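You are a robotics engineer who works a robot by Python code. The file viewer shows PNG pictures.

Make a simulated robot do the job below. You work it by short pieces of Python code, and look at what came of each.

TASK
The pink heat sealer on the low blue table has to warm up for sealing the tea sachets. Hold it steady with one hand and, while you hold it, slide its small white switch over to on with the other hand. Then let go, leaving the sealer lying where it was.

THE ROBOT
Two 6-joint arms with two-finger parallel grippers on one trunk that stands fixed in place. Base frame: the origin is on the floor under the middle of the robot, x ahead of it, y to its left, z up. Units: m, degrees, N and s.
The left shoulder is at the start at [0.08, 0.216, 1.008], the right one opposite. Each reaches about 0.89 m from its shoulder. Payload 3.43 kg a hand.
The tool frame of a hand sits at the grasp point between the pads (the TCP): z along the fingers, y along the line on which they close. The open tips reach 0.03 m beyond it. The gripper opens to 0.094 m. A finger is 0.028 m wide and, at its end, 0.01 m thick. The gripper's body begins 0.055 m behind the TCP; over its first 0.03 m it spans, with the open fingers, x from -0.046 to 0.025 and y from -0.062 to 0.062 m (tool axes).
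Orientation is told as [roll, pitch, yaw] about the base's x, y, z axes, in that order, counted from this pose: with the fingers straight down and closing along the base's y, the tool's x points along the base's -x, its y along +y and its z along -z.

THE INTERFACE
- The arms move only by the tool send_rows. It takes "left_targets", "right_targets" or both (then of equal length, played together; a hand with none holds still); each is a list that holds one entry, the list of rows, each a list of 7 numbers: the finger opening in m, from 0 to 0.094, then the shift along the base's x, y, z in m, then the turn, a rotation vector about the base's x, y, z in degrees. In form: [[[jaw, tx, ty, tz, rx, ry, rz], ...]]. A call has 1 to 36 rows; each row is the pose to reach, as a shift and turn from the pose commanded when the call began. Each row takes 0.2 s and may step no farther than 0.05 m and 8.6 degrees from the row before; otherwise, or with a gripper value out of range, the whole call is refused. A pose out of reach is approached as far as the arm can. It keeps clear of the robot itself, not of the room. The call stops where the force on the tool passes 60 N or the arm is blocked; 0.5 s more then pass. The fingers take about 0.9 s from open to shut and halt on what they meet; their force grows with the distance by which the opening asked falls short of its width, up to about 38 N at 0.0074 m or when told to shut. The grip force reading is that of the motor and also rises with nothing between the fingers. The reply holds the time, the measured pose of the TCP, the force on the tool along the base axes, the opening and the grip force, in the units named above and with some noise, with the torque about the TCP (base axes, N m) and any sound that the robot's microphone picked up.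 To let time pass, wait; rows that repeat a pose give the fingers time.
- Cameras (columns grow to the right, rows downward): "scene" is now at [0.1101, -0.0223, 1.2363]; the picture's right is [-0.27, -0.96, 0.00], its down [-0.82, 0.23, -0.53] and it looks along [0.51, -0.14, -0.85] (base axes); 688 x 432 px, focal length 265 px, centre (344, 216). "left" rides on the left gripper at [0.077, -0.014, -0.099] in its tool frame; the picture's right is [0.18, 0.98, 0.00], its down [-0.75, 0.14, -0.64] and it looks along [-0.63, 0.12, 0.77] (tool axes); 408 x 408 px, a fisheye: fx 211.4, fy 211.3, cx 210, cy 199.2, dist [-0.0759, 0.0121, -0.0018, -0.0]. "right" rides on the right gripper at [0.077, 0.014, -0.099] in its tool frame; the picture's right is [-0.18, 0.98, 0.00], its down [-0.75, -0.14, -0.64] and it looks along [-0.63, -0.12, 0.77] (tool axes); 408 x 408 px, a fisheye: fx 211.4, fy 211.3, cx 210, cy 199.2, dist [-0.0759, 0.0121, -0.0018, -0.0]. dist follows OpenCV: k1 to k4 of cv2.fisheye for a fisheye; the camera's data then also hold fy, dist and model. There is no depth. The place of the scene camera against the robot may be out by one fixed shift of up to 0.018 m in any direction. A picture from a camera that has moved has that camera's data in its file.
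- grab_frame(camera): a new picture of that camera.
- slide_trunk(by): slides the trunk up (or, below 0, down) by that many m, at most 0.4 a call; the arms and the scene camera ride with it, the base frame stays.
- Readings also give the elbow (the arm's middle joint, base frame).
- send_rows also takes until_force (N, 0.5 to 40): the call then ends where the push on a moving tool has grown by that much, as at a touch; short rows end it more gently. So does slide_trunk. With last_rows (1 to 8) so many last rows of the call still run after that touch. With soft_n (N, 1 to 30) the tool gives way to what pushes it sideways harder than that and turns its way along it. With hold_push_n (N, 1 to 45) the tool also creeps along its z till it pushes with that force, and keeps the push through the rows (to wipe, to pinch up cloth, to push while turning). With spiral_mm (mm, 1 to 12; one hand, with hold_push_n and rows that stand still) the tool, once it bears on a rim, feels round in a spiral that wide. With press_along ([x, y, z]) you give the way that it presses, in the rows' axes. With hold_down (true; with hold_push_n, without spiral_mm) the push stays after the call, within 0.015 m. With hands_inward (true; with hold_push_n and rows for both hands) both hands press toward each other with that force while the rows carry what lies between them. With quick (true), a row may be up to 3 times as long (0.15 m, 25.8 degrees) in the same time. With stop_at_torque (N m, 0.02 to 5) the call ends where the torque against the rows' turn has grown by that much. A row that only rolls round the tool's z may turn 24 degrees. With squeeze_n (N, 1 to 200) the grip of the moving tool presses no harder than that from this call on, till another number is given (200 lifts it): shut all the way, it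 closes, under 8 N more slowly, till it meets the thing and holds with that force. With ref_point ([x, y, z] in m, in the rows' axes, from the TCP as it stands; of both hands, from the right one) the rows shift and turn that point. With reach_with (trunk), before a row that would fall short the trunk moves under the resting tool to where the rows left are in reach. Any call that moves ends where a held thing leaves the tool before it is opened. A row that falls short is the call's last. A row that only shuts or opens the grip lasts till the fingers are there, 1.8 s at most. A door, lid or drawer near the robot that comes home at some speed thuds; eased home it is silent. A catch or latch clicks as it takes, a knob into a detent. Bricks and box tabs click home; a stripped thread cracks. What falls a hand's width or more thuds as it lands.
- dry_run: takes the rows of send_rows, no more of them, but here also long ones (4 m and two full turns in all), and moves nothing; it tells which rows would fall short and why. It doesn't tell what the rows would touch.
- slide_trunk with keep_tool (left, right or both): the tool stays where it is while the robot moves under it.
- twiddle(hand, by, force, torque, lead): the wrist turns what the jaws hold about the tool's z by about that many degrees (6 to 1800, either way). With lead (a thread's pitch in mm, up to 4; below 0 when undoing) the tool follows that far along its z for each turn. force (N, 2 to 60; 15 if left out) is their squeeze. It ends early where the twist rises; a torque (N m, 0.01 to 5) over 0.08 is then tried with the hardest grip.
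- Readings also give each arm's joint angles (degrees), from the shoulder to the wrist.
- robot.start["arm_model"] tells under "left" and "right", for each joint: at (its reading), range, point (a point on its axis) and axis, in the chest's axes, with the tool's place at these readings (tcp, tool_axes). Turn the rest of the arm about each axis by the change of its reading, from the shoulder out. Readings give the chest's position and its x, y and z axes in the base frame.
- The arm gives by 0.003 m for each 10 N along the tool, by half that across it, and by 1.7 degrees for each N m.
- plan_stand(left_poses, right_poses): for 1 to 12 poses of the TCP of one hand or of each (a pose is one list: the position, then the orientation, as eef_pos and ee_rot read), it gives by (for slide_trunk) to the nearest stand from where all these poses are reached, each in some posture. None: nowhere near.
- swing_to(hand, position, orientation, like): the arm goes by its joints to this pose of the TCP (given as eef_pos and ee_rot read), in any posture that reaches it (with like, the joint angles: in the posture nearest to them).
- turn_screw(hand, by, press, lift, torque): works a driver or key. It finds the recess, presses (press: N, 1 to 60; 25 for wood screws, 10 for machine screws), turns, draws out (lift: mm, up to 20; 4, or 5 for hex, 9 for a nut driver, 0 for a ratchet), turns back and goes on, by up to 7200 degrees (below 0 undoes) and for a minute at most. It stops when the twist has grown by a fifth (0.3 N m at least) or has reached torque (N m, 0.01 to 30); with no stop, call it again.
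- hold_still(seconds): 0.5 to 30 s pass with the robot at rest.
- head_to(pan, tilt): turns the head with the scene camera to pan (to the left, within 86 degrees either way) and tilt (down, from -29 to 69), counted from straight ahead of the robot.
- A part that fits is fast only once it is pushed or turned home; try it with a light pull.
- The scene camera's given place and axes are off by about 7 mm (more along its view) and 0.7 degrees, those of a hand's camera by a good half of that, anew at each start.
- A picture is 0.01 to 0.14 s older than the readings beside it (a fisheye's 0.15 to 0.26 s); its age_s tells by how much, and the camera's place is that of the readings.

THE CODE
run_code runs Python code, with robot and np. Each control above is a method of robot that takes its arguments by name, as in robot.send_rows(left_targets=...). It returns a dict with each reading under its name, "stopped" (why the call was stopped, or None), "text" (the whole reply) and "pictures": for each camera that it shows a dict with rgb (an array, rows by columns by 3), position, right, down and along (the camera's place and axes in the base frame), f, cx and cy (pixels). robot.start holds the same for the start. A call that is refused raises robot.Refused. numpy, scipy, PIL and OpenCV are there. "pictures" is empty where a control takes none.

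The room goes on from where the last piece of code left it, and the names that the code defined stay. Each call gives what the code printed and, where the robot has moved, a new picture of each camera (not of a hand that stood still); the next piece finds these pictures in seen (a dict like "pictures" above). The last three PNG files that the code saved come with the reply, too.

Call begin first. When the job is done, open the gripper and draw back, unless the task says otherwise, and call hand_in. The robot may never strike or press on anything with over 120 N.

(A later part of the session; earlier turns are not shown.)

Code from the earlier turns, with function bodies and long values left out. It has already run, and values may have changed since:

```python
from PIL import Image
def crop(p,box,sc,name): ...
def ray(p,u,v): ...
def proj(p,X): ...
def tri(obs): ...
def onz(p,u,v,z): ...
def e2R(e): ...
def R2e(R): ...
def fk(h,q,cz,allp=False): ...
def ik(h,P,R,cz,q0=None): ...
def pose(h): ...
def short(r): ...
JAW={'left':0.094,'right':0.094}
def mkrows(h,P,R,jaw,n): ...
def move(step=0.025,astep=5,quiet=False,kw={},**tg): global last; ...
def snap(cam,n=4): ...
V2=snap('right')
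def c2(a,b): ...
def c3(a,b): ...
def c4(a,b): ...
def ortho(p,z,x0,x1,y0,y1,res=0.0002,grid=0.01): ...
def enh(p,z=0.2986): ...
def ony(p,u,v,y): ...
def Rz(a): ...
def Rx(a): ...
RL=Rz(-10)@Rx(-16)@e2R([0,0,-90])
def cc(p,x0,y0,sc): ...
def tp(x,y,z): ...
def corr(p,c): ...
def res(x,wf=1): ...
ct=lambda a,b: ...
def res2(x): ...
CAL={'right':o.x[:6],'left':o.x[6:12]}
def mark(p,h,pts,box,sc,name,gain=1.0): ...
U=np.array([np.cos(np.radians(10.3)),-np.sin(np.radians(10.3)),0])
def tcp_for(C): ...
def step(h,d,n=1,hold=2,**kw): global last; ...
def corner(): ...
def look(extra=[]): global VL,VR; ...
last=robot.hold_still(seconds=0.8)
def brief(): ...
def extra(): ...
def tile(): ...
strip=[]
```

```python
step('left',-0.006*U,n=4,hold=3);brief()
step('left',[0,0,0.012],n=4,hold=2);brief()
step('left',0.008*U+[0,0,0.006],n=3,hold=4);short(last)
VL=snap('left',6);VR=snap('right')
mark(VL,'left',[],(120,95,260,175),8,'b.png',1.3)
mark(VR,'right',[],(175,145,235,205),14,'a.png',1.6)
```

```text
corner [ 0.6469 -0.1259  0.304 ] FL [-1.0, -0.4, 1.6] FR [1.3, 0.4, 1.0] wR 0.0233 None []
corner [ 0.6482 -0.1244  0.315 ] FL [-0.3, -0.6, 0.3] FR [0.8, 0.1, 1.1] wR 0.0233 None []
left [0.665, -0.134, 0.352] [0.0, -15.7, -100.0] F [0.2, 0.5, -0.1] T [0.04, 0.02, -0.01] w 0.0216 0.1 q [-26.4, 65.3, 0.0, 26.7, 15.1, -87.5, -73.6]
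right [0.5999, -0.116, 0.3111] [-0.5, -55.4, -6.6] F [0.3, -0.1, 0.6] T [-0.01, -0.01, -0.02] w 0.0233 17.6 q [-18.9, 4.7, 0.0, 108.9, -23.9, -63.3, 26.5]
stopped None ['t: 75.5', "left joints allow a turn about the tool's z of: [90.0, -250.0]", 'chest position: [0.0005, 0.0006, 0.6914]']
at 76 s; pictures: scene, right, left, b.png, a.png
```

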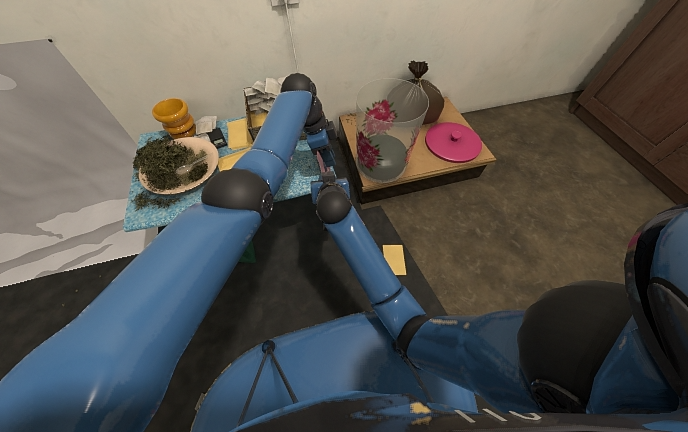

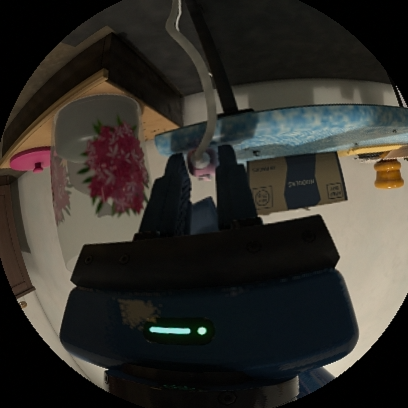

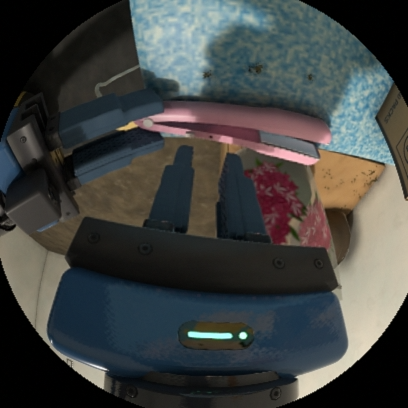

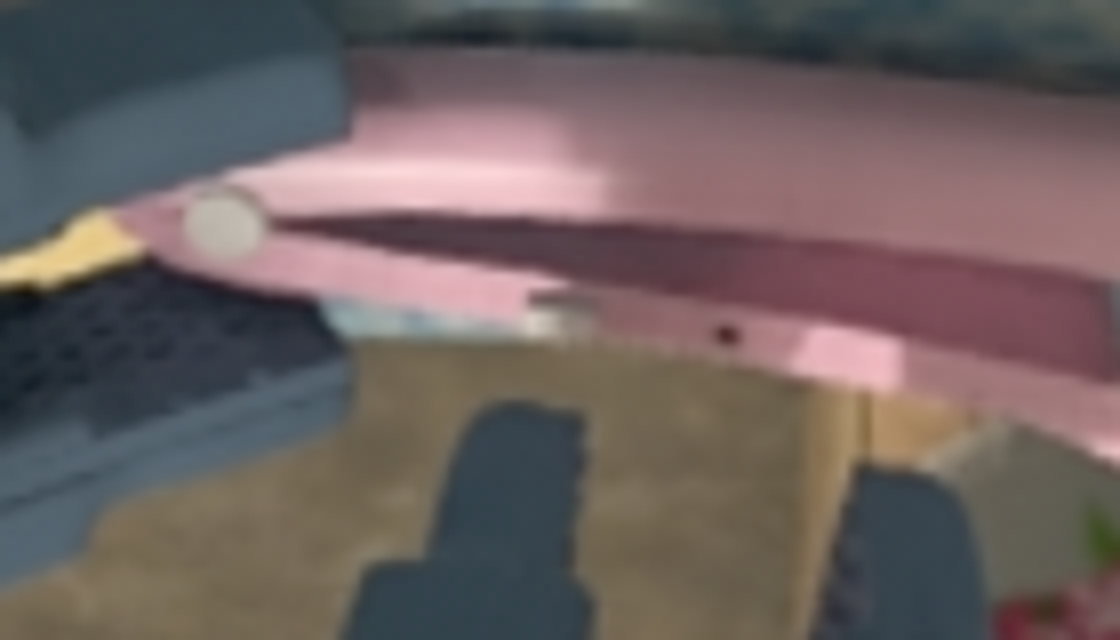

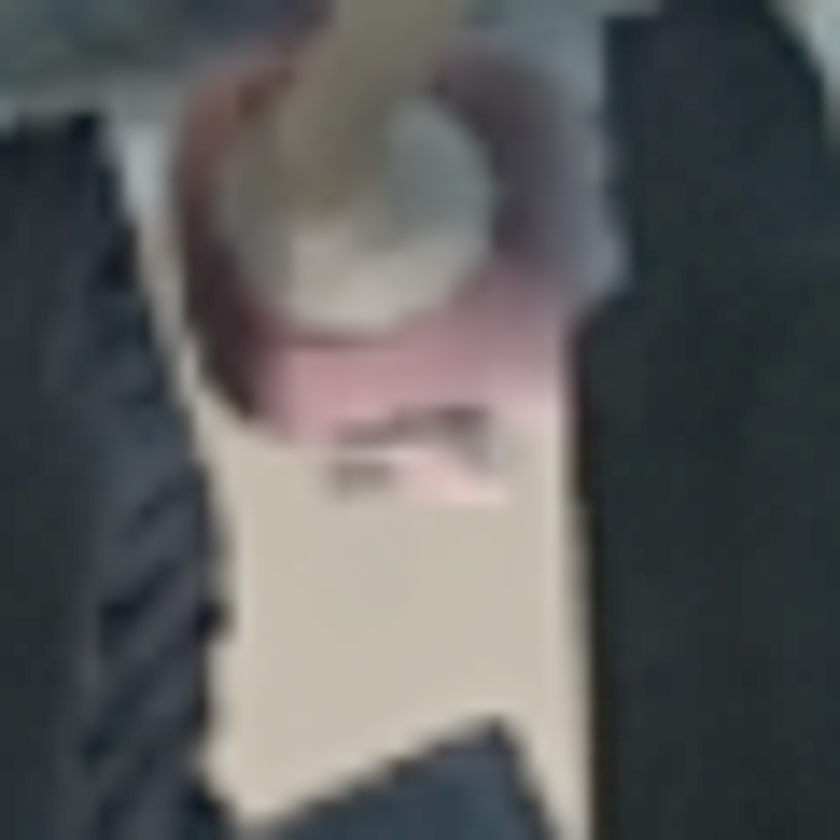

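```python
A=np.array([np.cos(np.radians(7)),-np.sin(np.radians(7)),0])
JAW['right']=0.034
last=robot.send_rows(right_targets=[[[0.034,0,0,0,0,0,0]]*4]);short(last)
step('right',-0.005*A,n=4,hold=3);short(last)
JAW['right']=0.0
last=robot.send_rows(right_targets=[[[0,0,0,0,0,0,0]]*5],squeeze_n=20)
last=robot.hold_still(seconds=0.8);short(last)
VL=snap('left',6);VR=snap('right')
mark(VL,'left',[],(100,85,340,185),5,'b.png',1.3)
mark(VR,'right',[],(175,145,235,205),14,'a.png',1.6)
```

```text
left [0.665, -0.134, 0.3519] [0.0, -15.7, -100.0] F [-0.3, -0.3, -0.5] T [0.0, -0.02, 0.04] w 0.0216 0.0 q [-26.4, 65.3, 0.0, 26.7, 15.1, -87.5, -73.6]
right [0.5999, -0.116, 0.3107] [-0.5, -55.3, -6.6] F [0.6, -0.3, 0.5] T [0.0, -0.01, -0.01] w 0.0342 0.0 q [-18.9, 4.7, 0.0, 108.8, -23.9, -63.3, 26.5]
stopped None ['t: 76.7', "right joints allow a turn about the tool's z of: [140.0, -190.0]", 'chest position: [0.0006, 0.0006, 0.6914]']
left [0.665, -0.134, 0.3519] [0.0, -15.7, -100.0] F [0.3, 0.3, -1.0] T [0.02, 0.01, -0.03] w 0.0216 0.0 q [-26.4, 65.3, 0.0, 26.7, 15.1, -87.5, -73.6]
right [0.595, -0.1144, 0.31] [-0.5, -55.3, -6.6] F [-0.5, -0.7, 0.1] T [0.0, 0.01, -0.02] w 0.0342 0.1 q [-19.3, 3.9, 0.0, 109.7, -24.2, -63.5, 26.8]
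stopped None ['t: 78.2', "right joints allow a turn about the tool's z of: [140.0, -200.0]", 'chest position: [0.0006, 0.0006, 0.6914]']
left [0.665, -0.134, 0.3519] [0.0, -15.7, -100.0] F [0.8, 0.1, 0.9] T [-0.03, -0.02, 0.0] w 0.0216 0.1 q [-26.4, 65.3, 0.0, 26.7, 15.1, -87.5, -73.6]
right [0.5952, -0.1144, 0.31] [-0.5, -55.3, -6.5] F [-0.3, 0.1, 0.3] T [-0.01, -0.02, 0.0] w 0.0227 18.2 q [-19.2, 4.0, 0.0, 109.6, -24.1, -63.6, 26.7]
stopped None ['t: 80.8', 'chest position: [0.0006, 0.0006, 0.6914]']
at 81 s; pictures: scene, right, b.png, a.png
```

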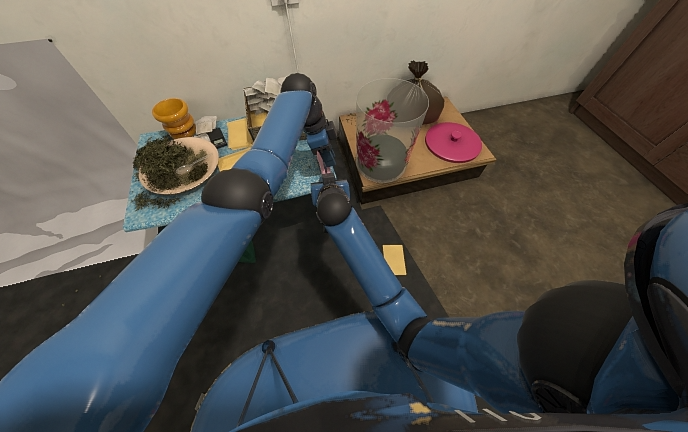

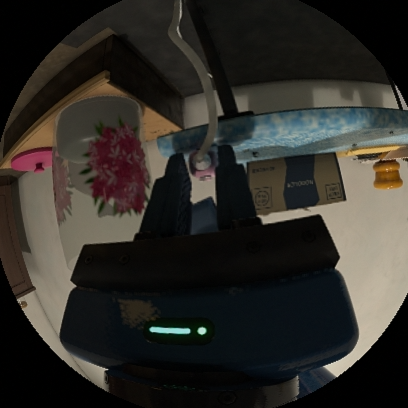

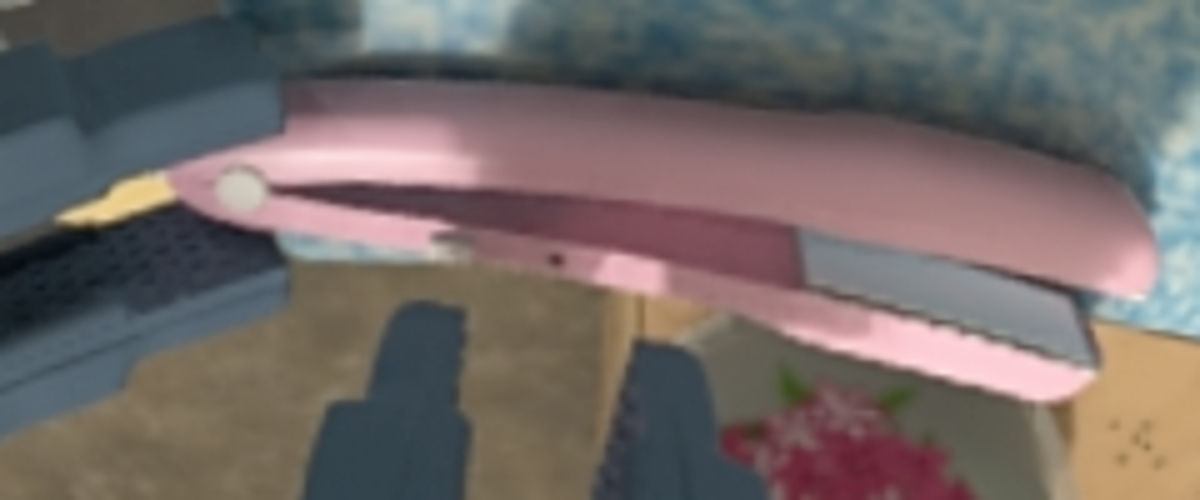

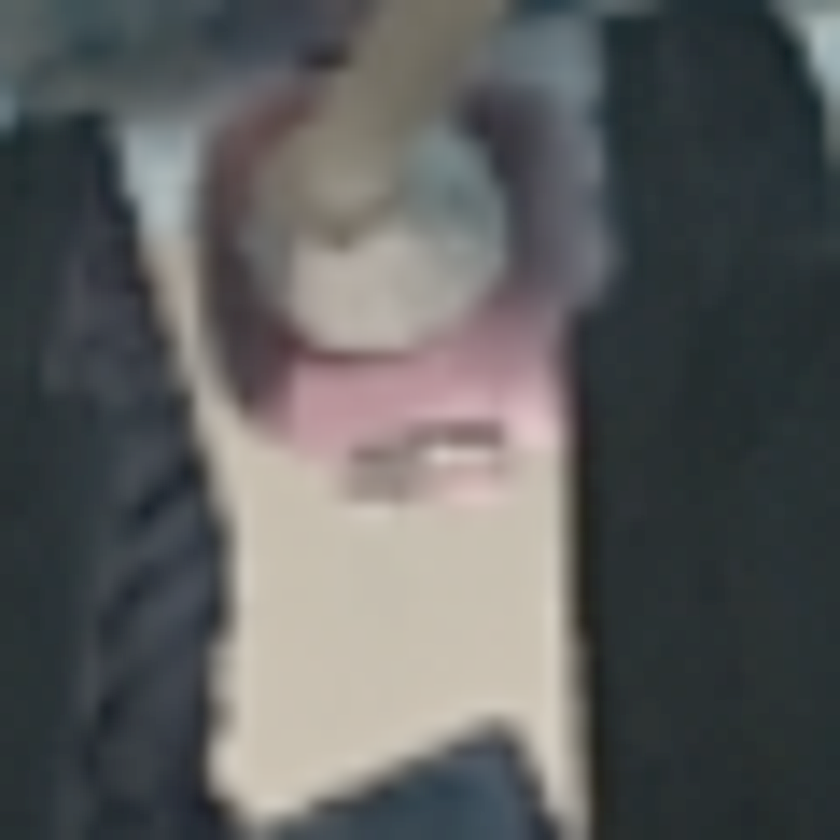

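```python
JAW['left']=0.010
last=robot.send_rows(left_targets=[[[0.010,0,0,0,0,0,0]]*4])
P,_=pose('left')
step('left',np.array([0.6497,-0.1325,0.3385])-P,n=8,hold=4,until_force=3);short(last)
def look():
    global VR,VL
    VR=snap('right');VL=snap('left')
    mark(VR,'right',[],(175,145,235,205),14,'a.png',1.6)
    mark(VL,'left',[],(150,115,260,180),10,'b.png',1.5)
look()
```

```text
left [0.6509, -0.1331, 0.338] [0.0, -15.7, -100.0] F [0.3, -0.1, -0.1] T [-0.02, 0.01, 0.02] w 0.009 0.1 q [-26.9, 59.1, 0.0, 37.1, 15.0, -91.4, -72.0]
right [0.5952, -0.1144, 0.31] [-0.5, -55.2, -6.5] F [-0.6, -0.1, 1.3] T [-0.02, -0.03, -0.02] w 0.0227 17.8 q [-19.2, 4.0, 0.0, 109.7, -24.1, -63.7, 26.7]
stopped None ['t: 84.8', "left joints allow a turn about the tool's z of: [100.0, -240.0]", 'chest position: [0.0006, 0.0006, 0.6914]']
at 85 s; pictures: scene, left, a.png, b.png
```

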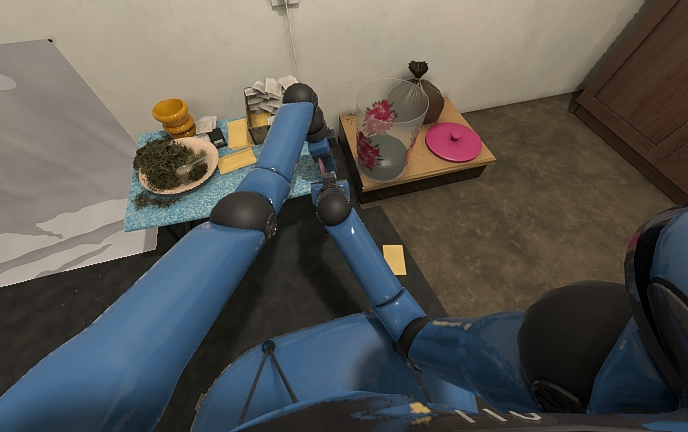

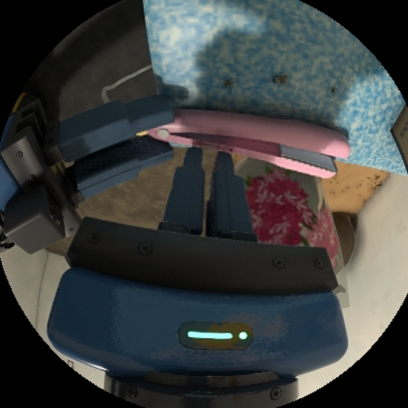

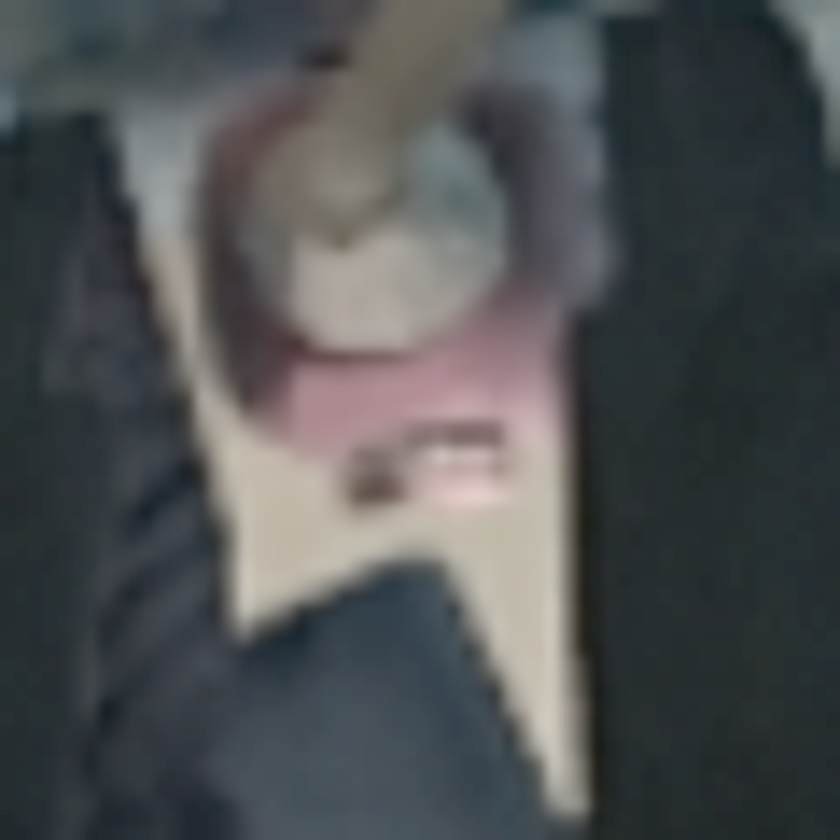

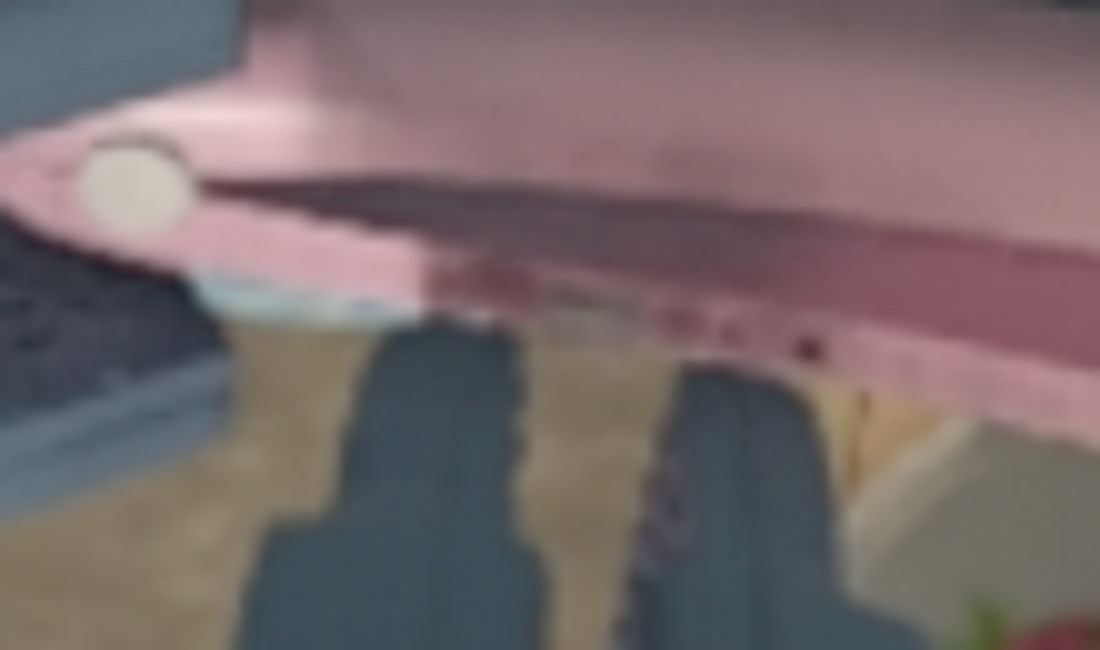

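```python
def br(): print(last['left_eef_pos'],'FL',last['left_force'],'FR',last['right_force'],'w',last['left_gripper_width'],last['right_gripper_width'],last['stopped'],extra())
step('left',-0.0007*U+[0,0,-0.0028],n=4,hold=5);br()
for i in range(8):
    if last['left_force'][2]>1.3: break
    step('left',[0,0,-0.0005],n=1,hold=6);br()
look()
```

```text
[0.6508, -0.1326, 0.3362] FL [0.6, -0.4, -0.4] FR [1.0, 0.0, -0.2] w 0.009 0.0227 None []
[0.6509, -0.1326, 0.3359] FL [-0.5, 0.6, -1.1] FR [0.2, 0.0, 0.8] w 0.009 0.0227 None []
[0.6483, -0.1337, 0.3361] FL [0.5, -0.3, 0.6] FR [-0.7, -0.6, 0.7] w 0.009 0.0227 None []
[0.6483, -0.1331, 0.3341] FL [-0.3, -0.1, -0.4] FR [0.2, -0.4, 0.0] w 0.009 0.0227 None []
[0.6483, -0.1332, 0.3341] FL [-1.0, 0.2, 0.1] FR [1.0, 0.6, 0.3] w 0.009 0.0227 None []
[0.6484, -0.1332, 0.334] FL [-0.8, 0.0, 2.5] FR [-0.1, -0.1, -0.2] w 0.0089 0.0227 None []
at 94 s; pictures: scene, left, a.png, b.png
```

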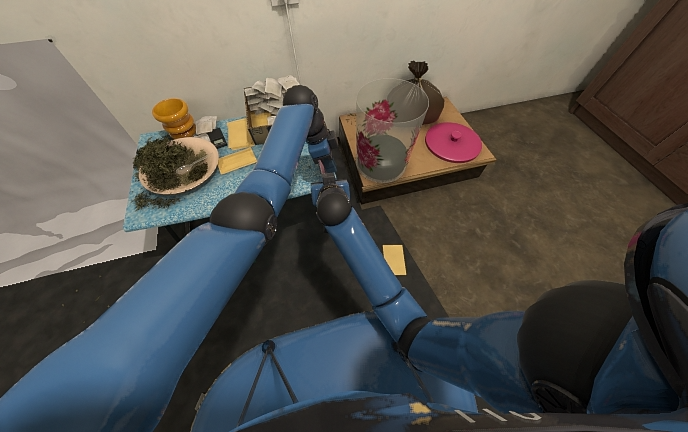

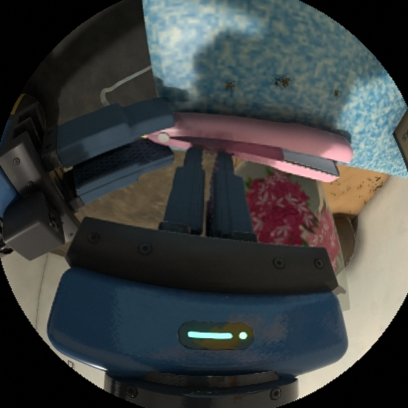

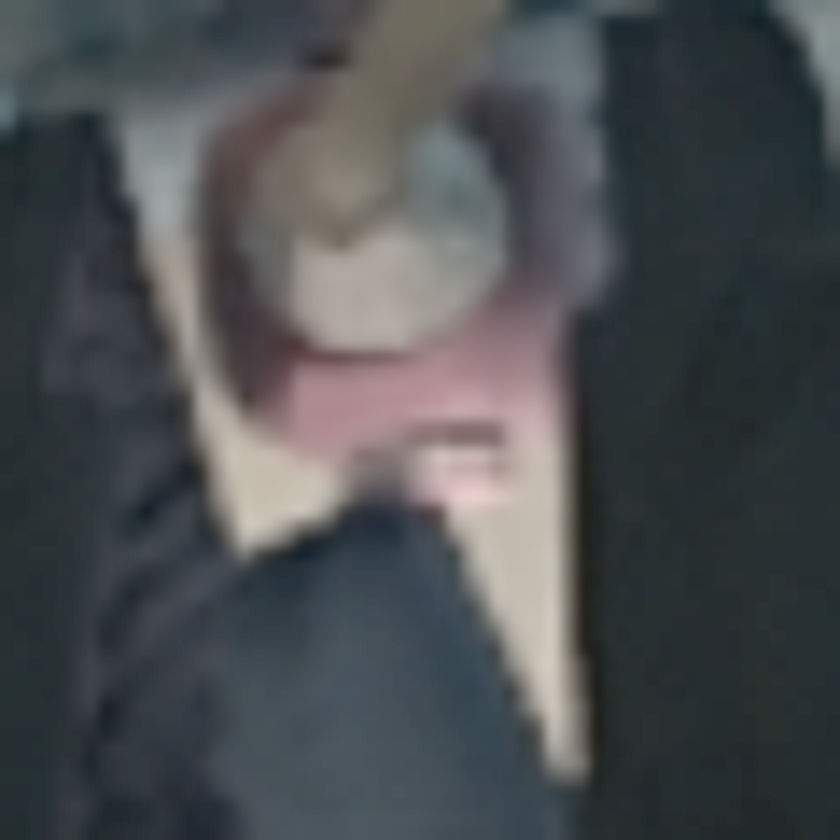

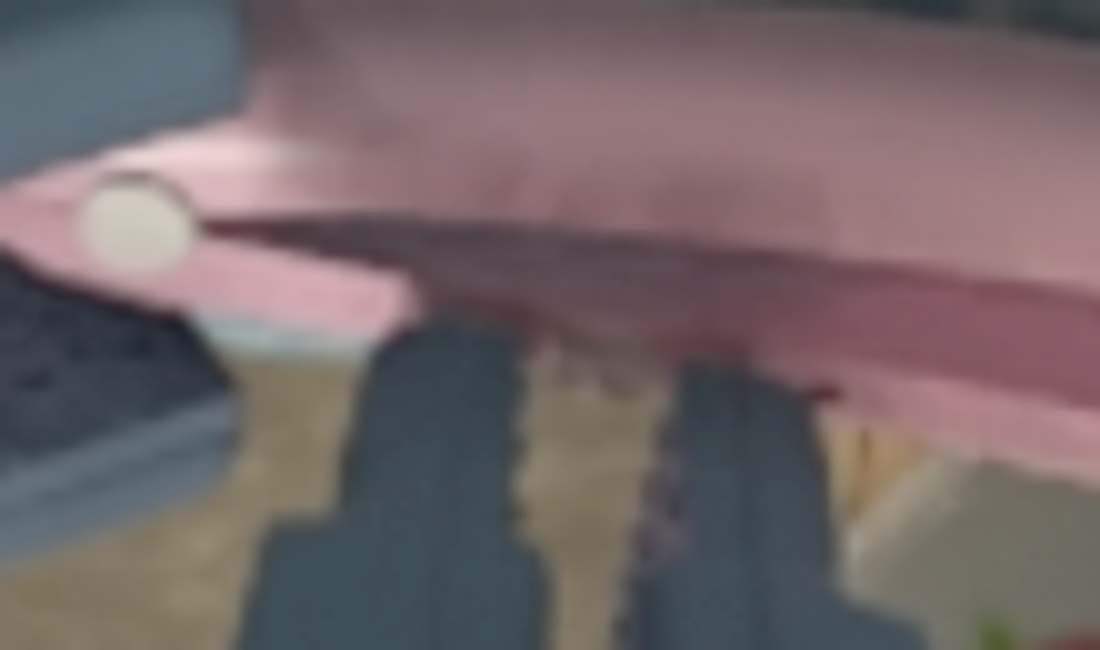

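```python
def tile():
    p=snap('left',3);im=np.array(Image.fromarray(p['rgb']).crop((150,125,260,165)).resize((660,240),Image.BICUBIC))
    strip.append(np.clip(255*(im/255.)**(1/1.4),0,255).astype(np.uint8))
def sheet():
    while len(strip)%2: strip.append(strip[-1]*0)
    Image.fromarray(np.vstack([np.hstack(strip[i:i+2]) for i in range(0,len(strip),2)])).save('c.png')
strip=[];tile()
for i in range(7):
    step('left',-0.0009*U,n=1,hold=4);br();tile()
    if np.dot(last['left_force'],U)>9: break
sheet()
```

```text
[0.6484, -0.1332, 0.334] FL [-1.5, 0.1, 1.8] FR [-0.2, -0.7, -0.1] w 0.0089 0.0227 None []
[0.6484, -0.1328, 0.334] FL [1.0, 0.0, 3.0] FR [0.0, -0.1, -0.2] w 0.0091 0.0227 None []
[0.647, -0.1321, 0.334] FL [1.7, -0.1, 0.6] FR [0.0, 0.0, -0.5] w 0.0093 0.0227 None []
[0.6466, -0.132, 0.3339] FL [1.1, -0.8, 3.4] FR [-0.2, -0.3, 0.3] w 0.0092 0.0227 None []
[0.6454, -0.1322, 0.3343] FL [1.3, 0.4, 2.3] FR [-0.9, 0.3, 0.6] w 0.0092 0.0227 None []
[0.6452, -0.131, 0.334] FL [1.0, -0.4, 3.8] FR [-0.9, 0.7, -0.3] w 0.0091 0.0227 None []
[0.6437, -0.1313, 0.3342] FL [1.6, 0.5, 3.3] FR [0.2, 1.1, 0.6] w 0.0091 0.0227 None ['heard: click']
at 102 s; pictures: scene, left, c.png
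```

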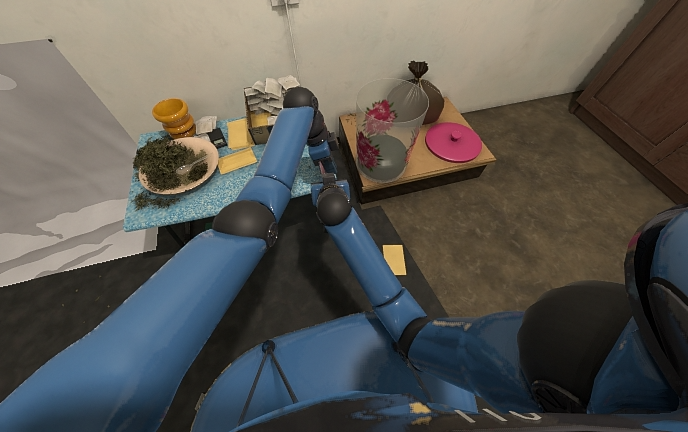

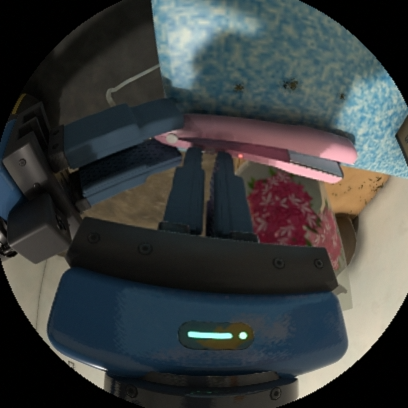

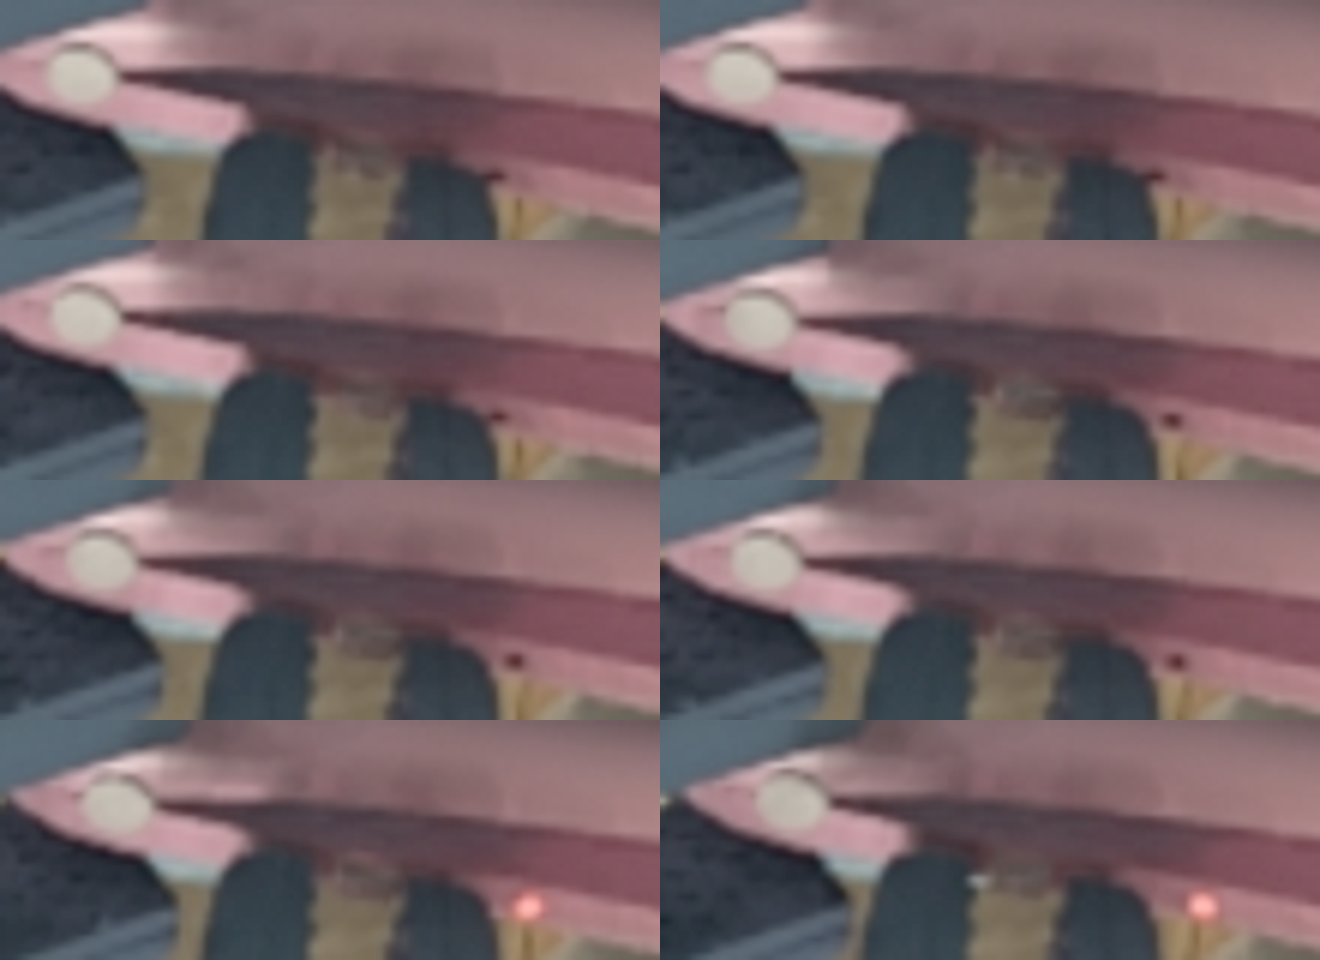

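```python
strip=[];tile()
for i in range(3):
    step('left',-0.0006*U,n=1,hold=4);br();tile()
    if np.dot(last['left_force'],U)>3.2: break
sheet()
```

```text
[0.6433, -0.1313, 0.3342] FL [1.9, -0.8, 2.5] FR [-0.1, 0.4, -0.2] w 0.009 0.0227 None []
[0.6433, -0.1313, 0.3342] FL [1.2, -0.3, 2.5] FR [-1.0, -0.9, -0.1] w 0.009 0.0227 None []
[0.6411, -0.1318, 0.3341] FL [2.4, -0.8, 3.1] FR [-1.0, -0.7, -0.3] w 0.0094 0.0227 None []
at 105 s; pictures: scene, c.png
```

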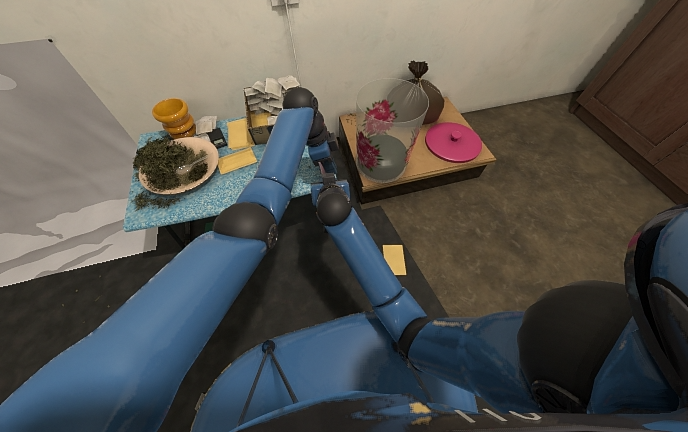

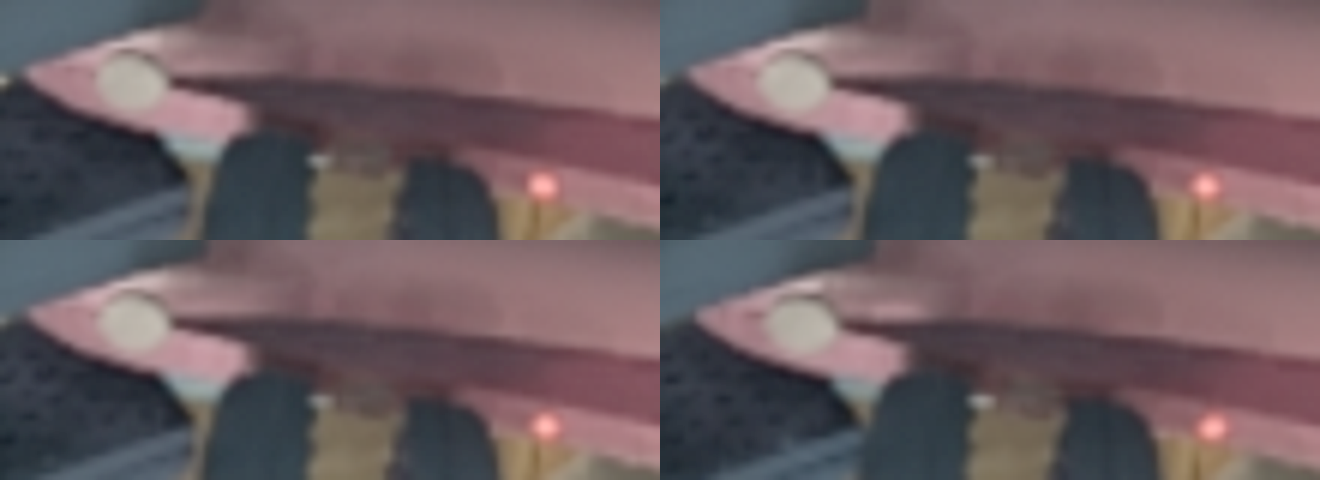

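```python
strip=[]
step('left',-0.0006*U,n=1,hold=5);br();tile()
step('left',0.0008*U+[0,0,0.002],n=2,hold=2);br();tile()
step('left',[0,0,0.008],n=4,hold=2);br();tile()
step('left',0.012*U+[0,0,0.012],n=4,hold=3);br();tile()
sheet()
VL=snap('left',6);mark(VL,'left',[],(120,90,260,170),8,'b.png',1.3)
```

```text
[0.6411, -0.1318, 0.3341] FL [3.0, -0.5, 2.6] FR [-0.8, 1.0, 0.2] w 0.0094 0.0227 None []
[0.6414, -0.1321, 0.335] FL [4.0, -0.7, 0.5] FR [-3.0, 0.3, -1.2] w 0.0095 0.0227 None []
[0.6412, -0.131, 0.3416] FL [-0.1, 0.2, 0.5] FR [0.5, -0.1, 1.4] w 0.009 0.0227 None []
[0.6535, -0.1335, 0.3538] FL [0.3, 0.0, 0.1] FR [0.8, -0.7, 1.3] w 0.009 0.0227 None []
at 110 s; pictures: scene, left, c.png, b.png
```

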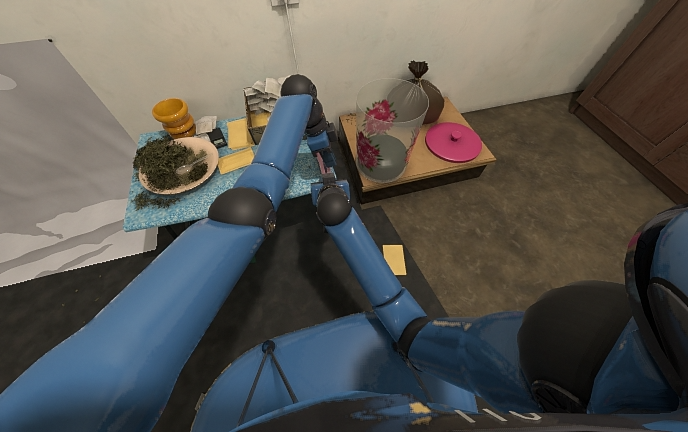

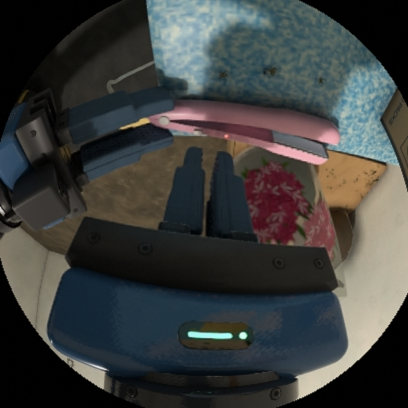

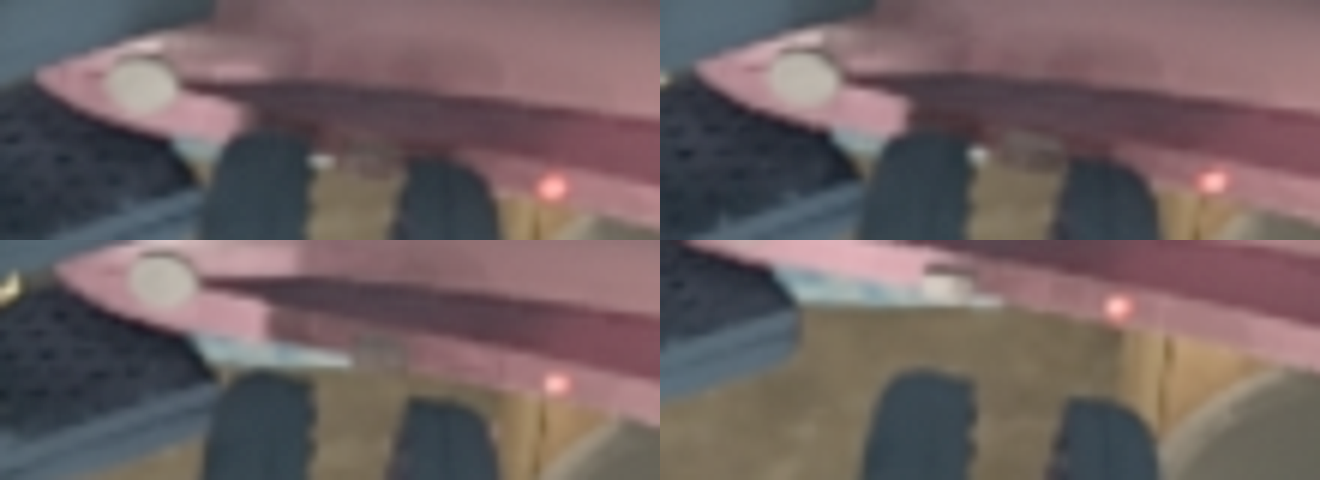

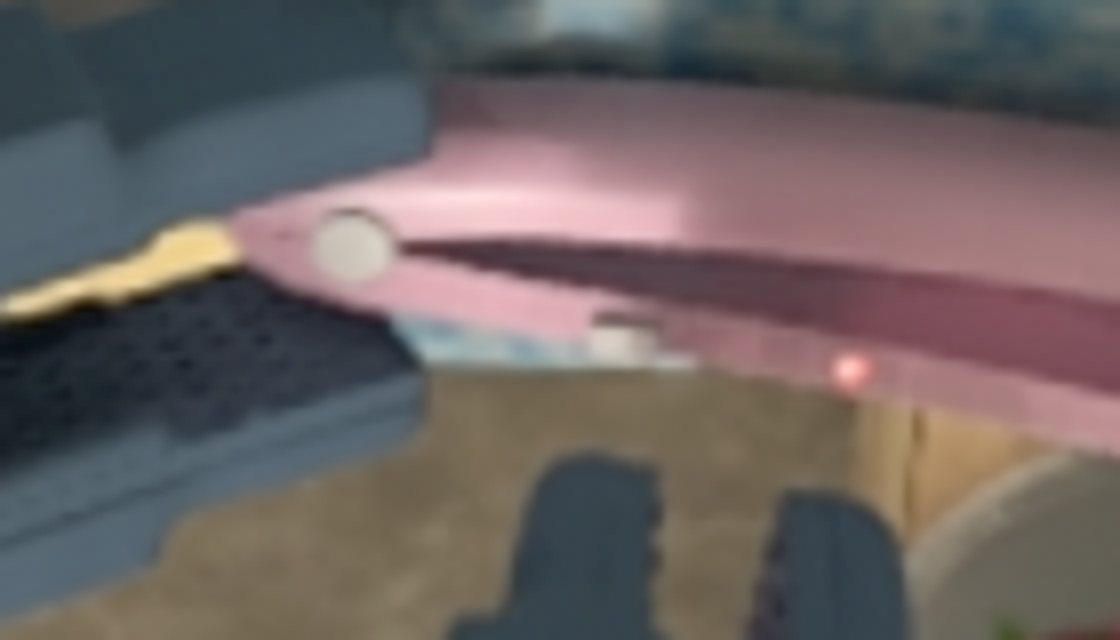

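```python
JAW['right']=0.045
last=robot.send_rows(right_targets=[[[0.032,0,0,0,0,0,0]]*2+[[0.045,0,0,0,0,0,0]]*3]);br()
step('right',-0.02*A+[0,0,0.028],n=5,hold=1,until_force=4);br()
step('right',-0.025*A+[0,-0.01,0.025],n=3,hold=2);br()
VL=snap('left',6);mark(VL,'left',[],(100,60,360,190),4,'a.png',1.2)
move(left=([0.63,0.0,0.40],RL,0.094))
move(right=([0.56,-0.17,0.42],e2R([0,-25,0]),0.094),left=([0.58,0.13,0.40],e2R([0,-30,-40]),0.094))
last=robot.hold_still(seconds=2.0);short(last)
VR=snap('right',6)
Image.fromarray(np.hstack([ortho(corr(p,CAL['right']),0.301,0.57,0.79,-0.175,-0.075,res=0.00025) for p in(V2,VR)])).save('b.png')
```

```text
[0.6534, -0.1335, 0.3537] FL [0.0, 1.0, 0.8] FR [-0.5, -0.9, -0.1] w 0.009 0.0444 None ["right joints allow a turn about the tool's z of: [140.0, -200.0]"]
[0.6534, -0.1335, 0.3537] FL [-0.6, 0.6, 0.2] FR [0.0, 0.3, 0.0] w 0.009 0.0444 None ["right joints allow a turn about the tool's z of: [140.0, -190.0]"]
[0.6534, -0.1335, 0.3537] FL [0.7, -0.2, -0.2] FR [0.4, 0.0, 0.7] w 0.009 0.0444 None ["right joints allow a turn about the tool's z of: [140.0, -190.0]"]
left [0.6335, -0.014, 0.3959] [-0.2, -16.0, -99.7] F [-0.5, -0.3, -1.2] T [0.0, 0.01, 0.0] w 0.0939 0.0 q [-17.2, 47.6, 0.0, 70.7, 17.7, -115.3, -74.5]
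right [0.5498, -0.121, 0.3631] [-0.5, -55.1, -6.6] F [0.5, -0.6, -0.3] T [-0.04, 0.01, -0.03] w 0.0444 0.1 q [-21.0, 0.8, 0.0, 123.8, -23.7, -74.3, 23.5]
stopped None ['t: 116.5', 'left hand out of reach, approached as far as the arm can: row 6 (row 6: joint 5 at its end (1 is at the shoulder); short by 0.016 m and 0.0 degrees)', "left joints allow a turn about the tool's z of: [90.0, -240.0]", 'chest position: [0.0006, 0.0006, 0.6914]']
left [0.5785, 0.1292, 0.3989] [0.4, -30.0, -40.0] F [0.8, -0.4, -0.5] T [0.0, 0.04, 0.01] w 0.0939 0.2 q [-2.9, 22.8, 0.0, 113.6, 18.5, -110.6, -26.4]
right [0.5585, -0.1651, 0.4145] [0.1, -27.4, -0.7] F [0.4, 0.2, -0.8] T [0.0, -0.02, 0.01] w 0.094 0.0 q [-7.7, 21.1, 0.0, 121.3, -4.3, -115.1, 5.6]
stopped None ['t: 119.5', 'right hand out of reach, approached as far as the arm can: row 13 (row 13: joint 5 at its end (1 is at the shoulder); short by 0.007 m and 3.0 degrees)', "left joints allow a turn about the tool's z of: [140.0, -190.0]", "right joints allow a turn about the tool's z of: [160.0, -170.0]", 'chest position: [0.0006, 0.0006, 0.6914]']
left [0.5786, 0.1288, 0.399] [0.3, -29.8, -40.2] F [0.0, -1.4, 0.5] T [0.0, -0.03, 0.01] w 0.0939 0.0 q [-3.0, 22.9, 0.0, 113.6, 18.5, -110.6, -26.5]
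right [0.5585, -0.165, 0.4145] [0.0, -27.4, -0.7] F [0.9, -0.4, 0.6] T [0.01, -0.01, -0.01] w 0.094 0.0 q [-7.7, 21.0, 0.0, 121.3, -4.3, -115.1, 5.6]
stopped None ['t: 121.5', 'chest position: [0.0006, 0.0006, 0.6914]']
at 122 s; pictures: scene, right, left, a.png, b.png
```

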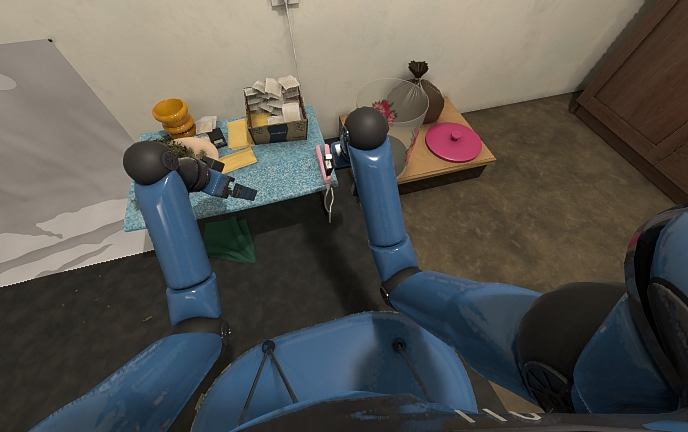

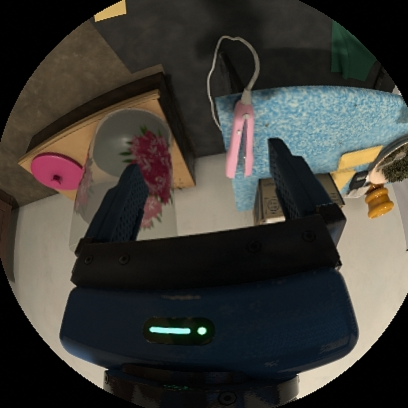

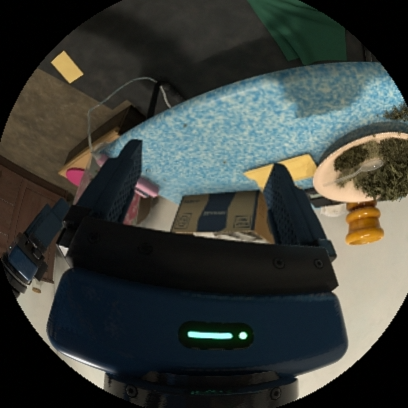

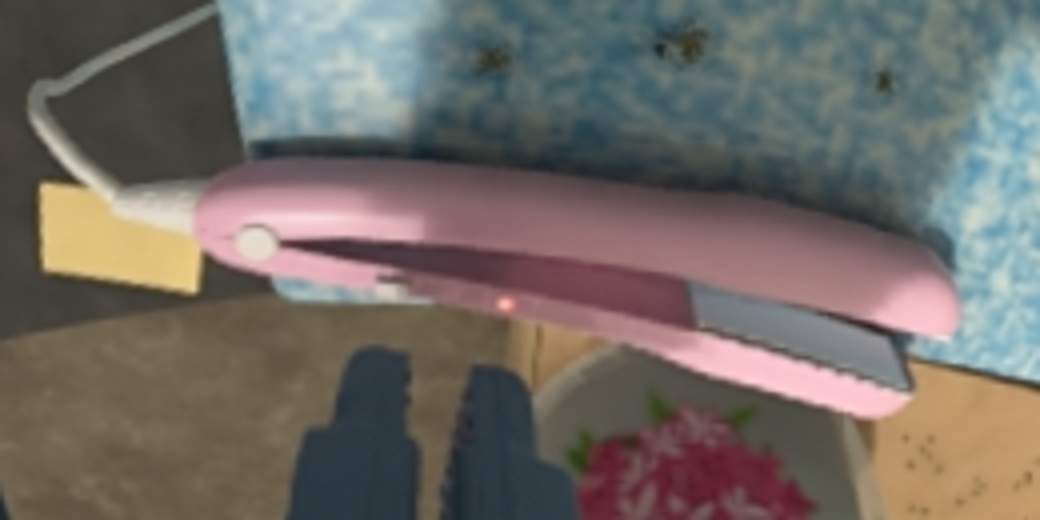

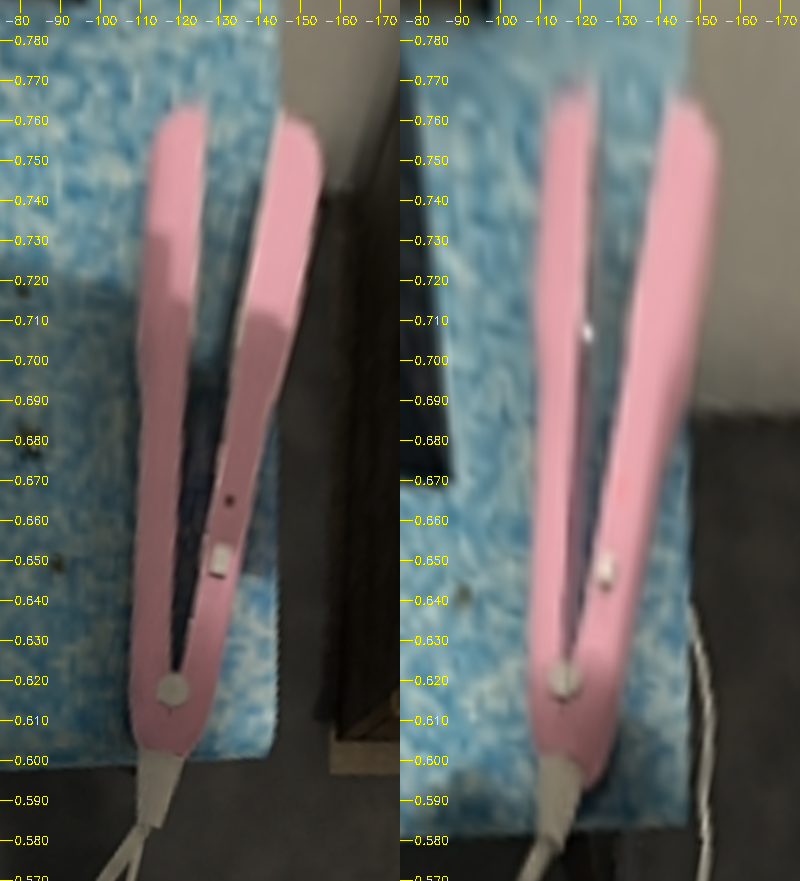

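Request:
hand_in()

```text
Handed in.
```

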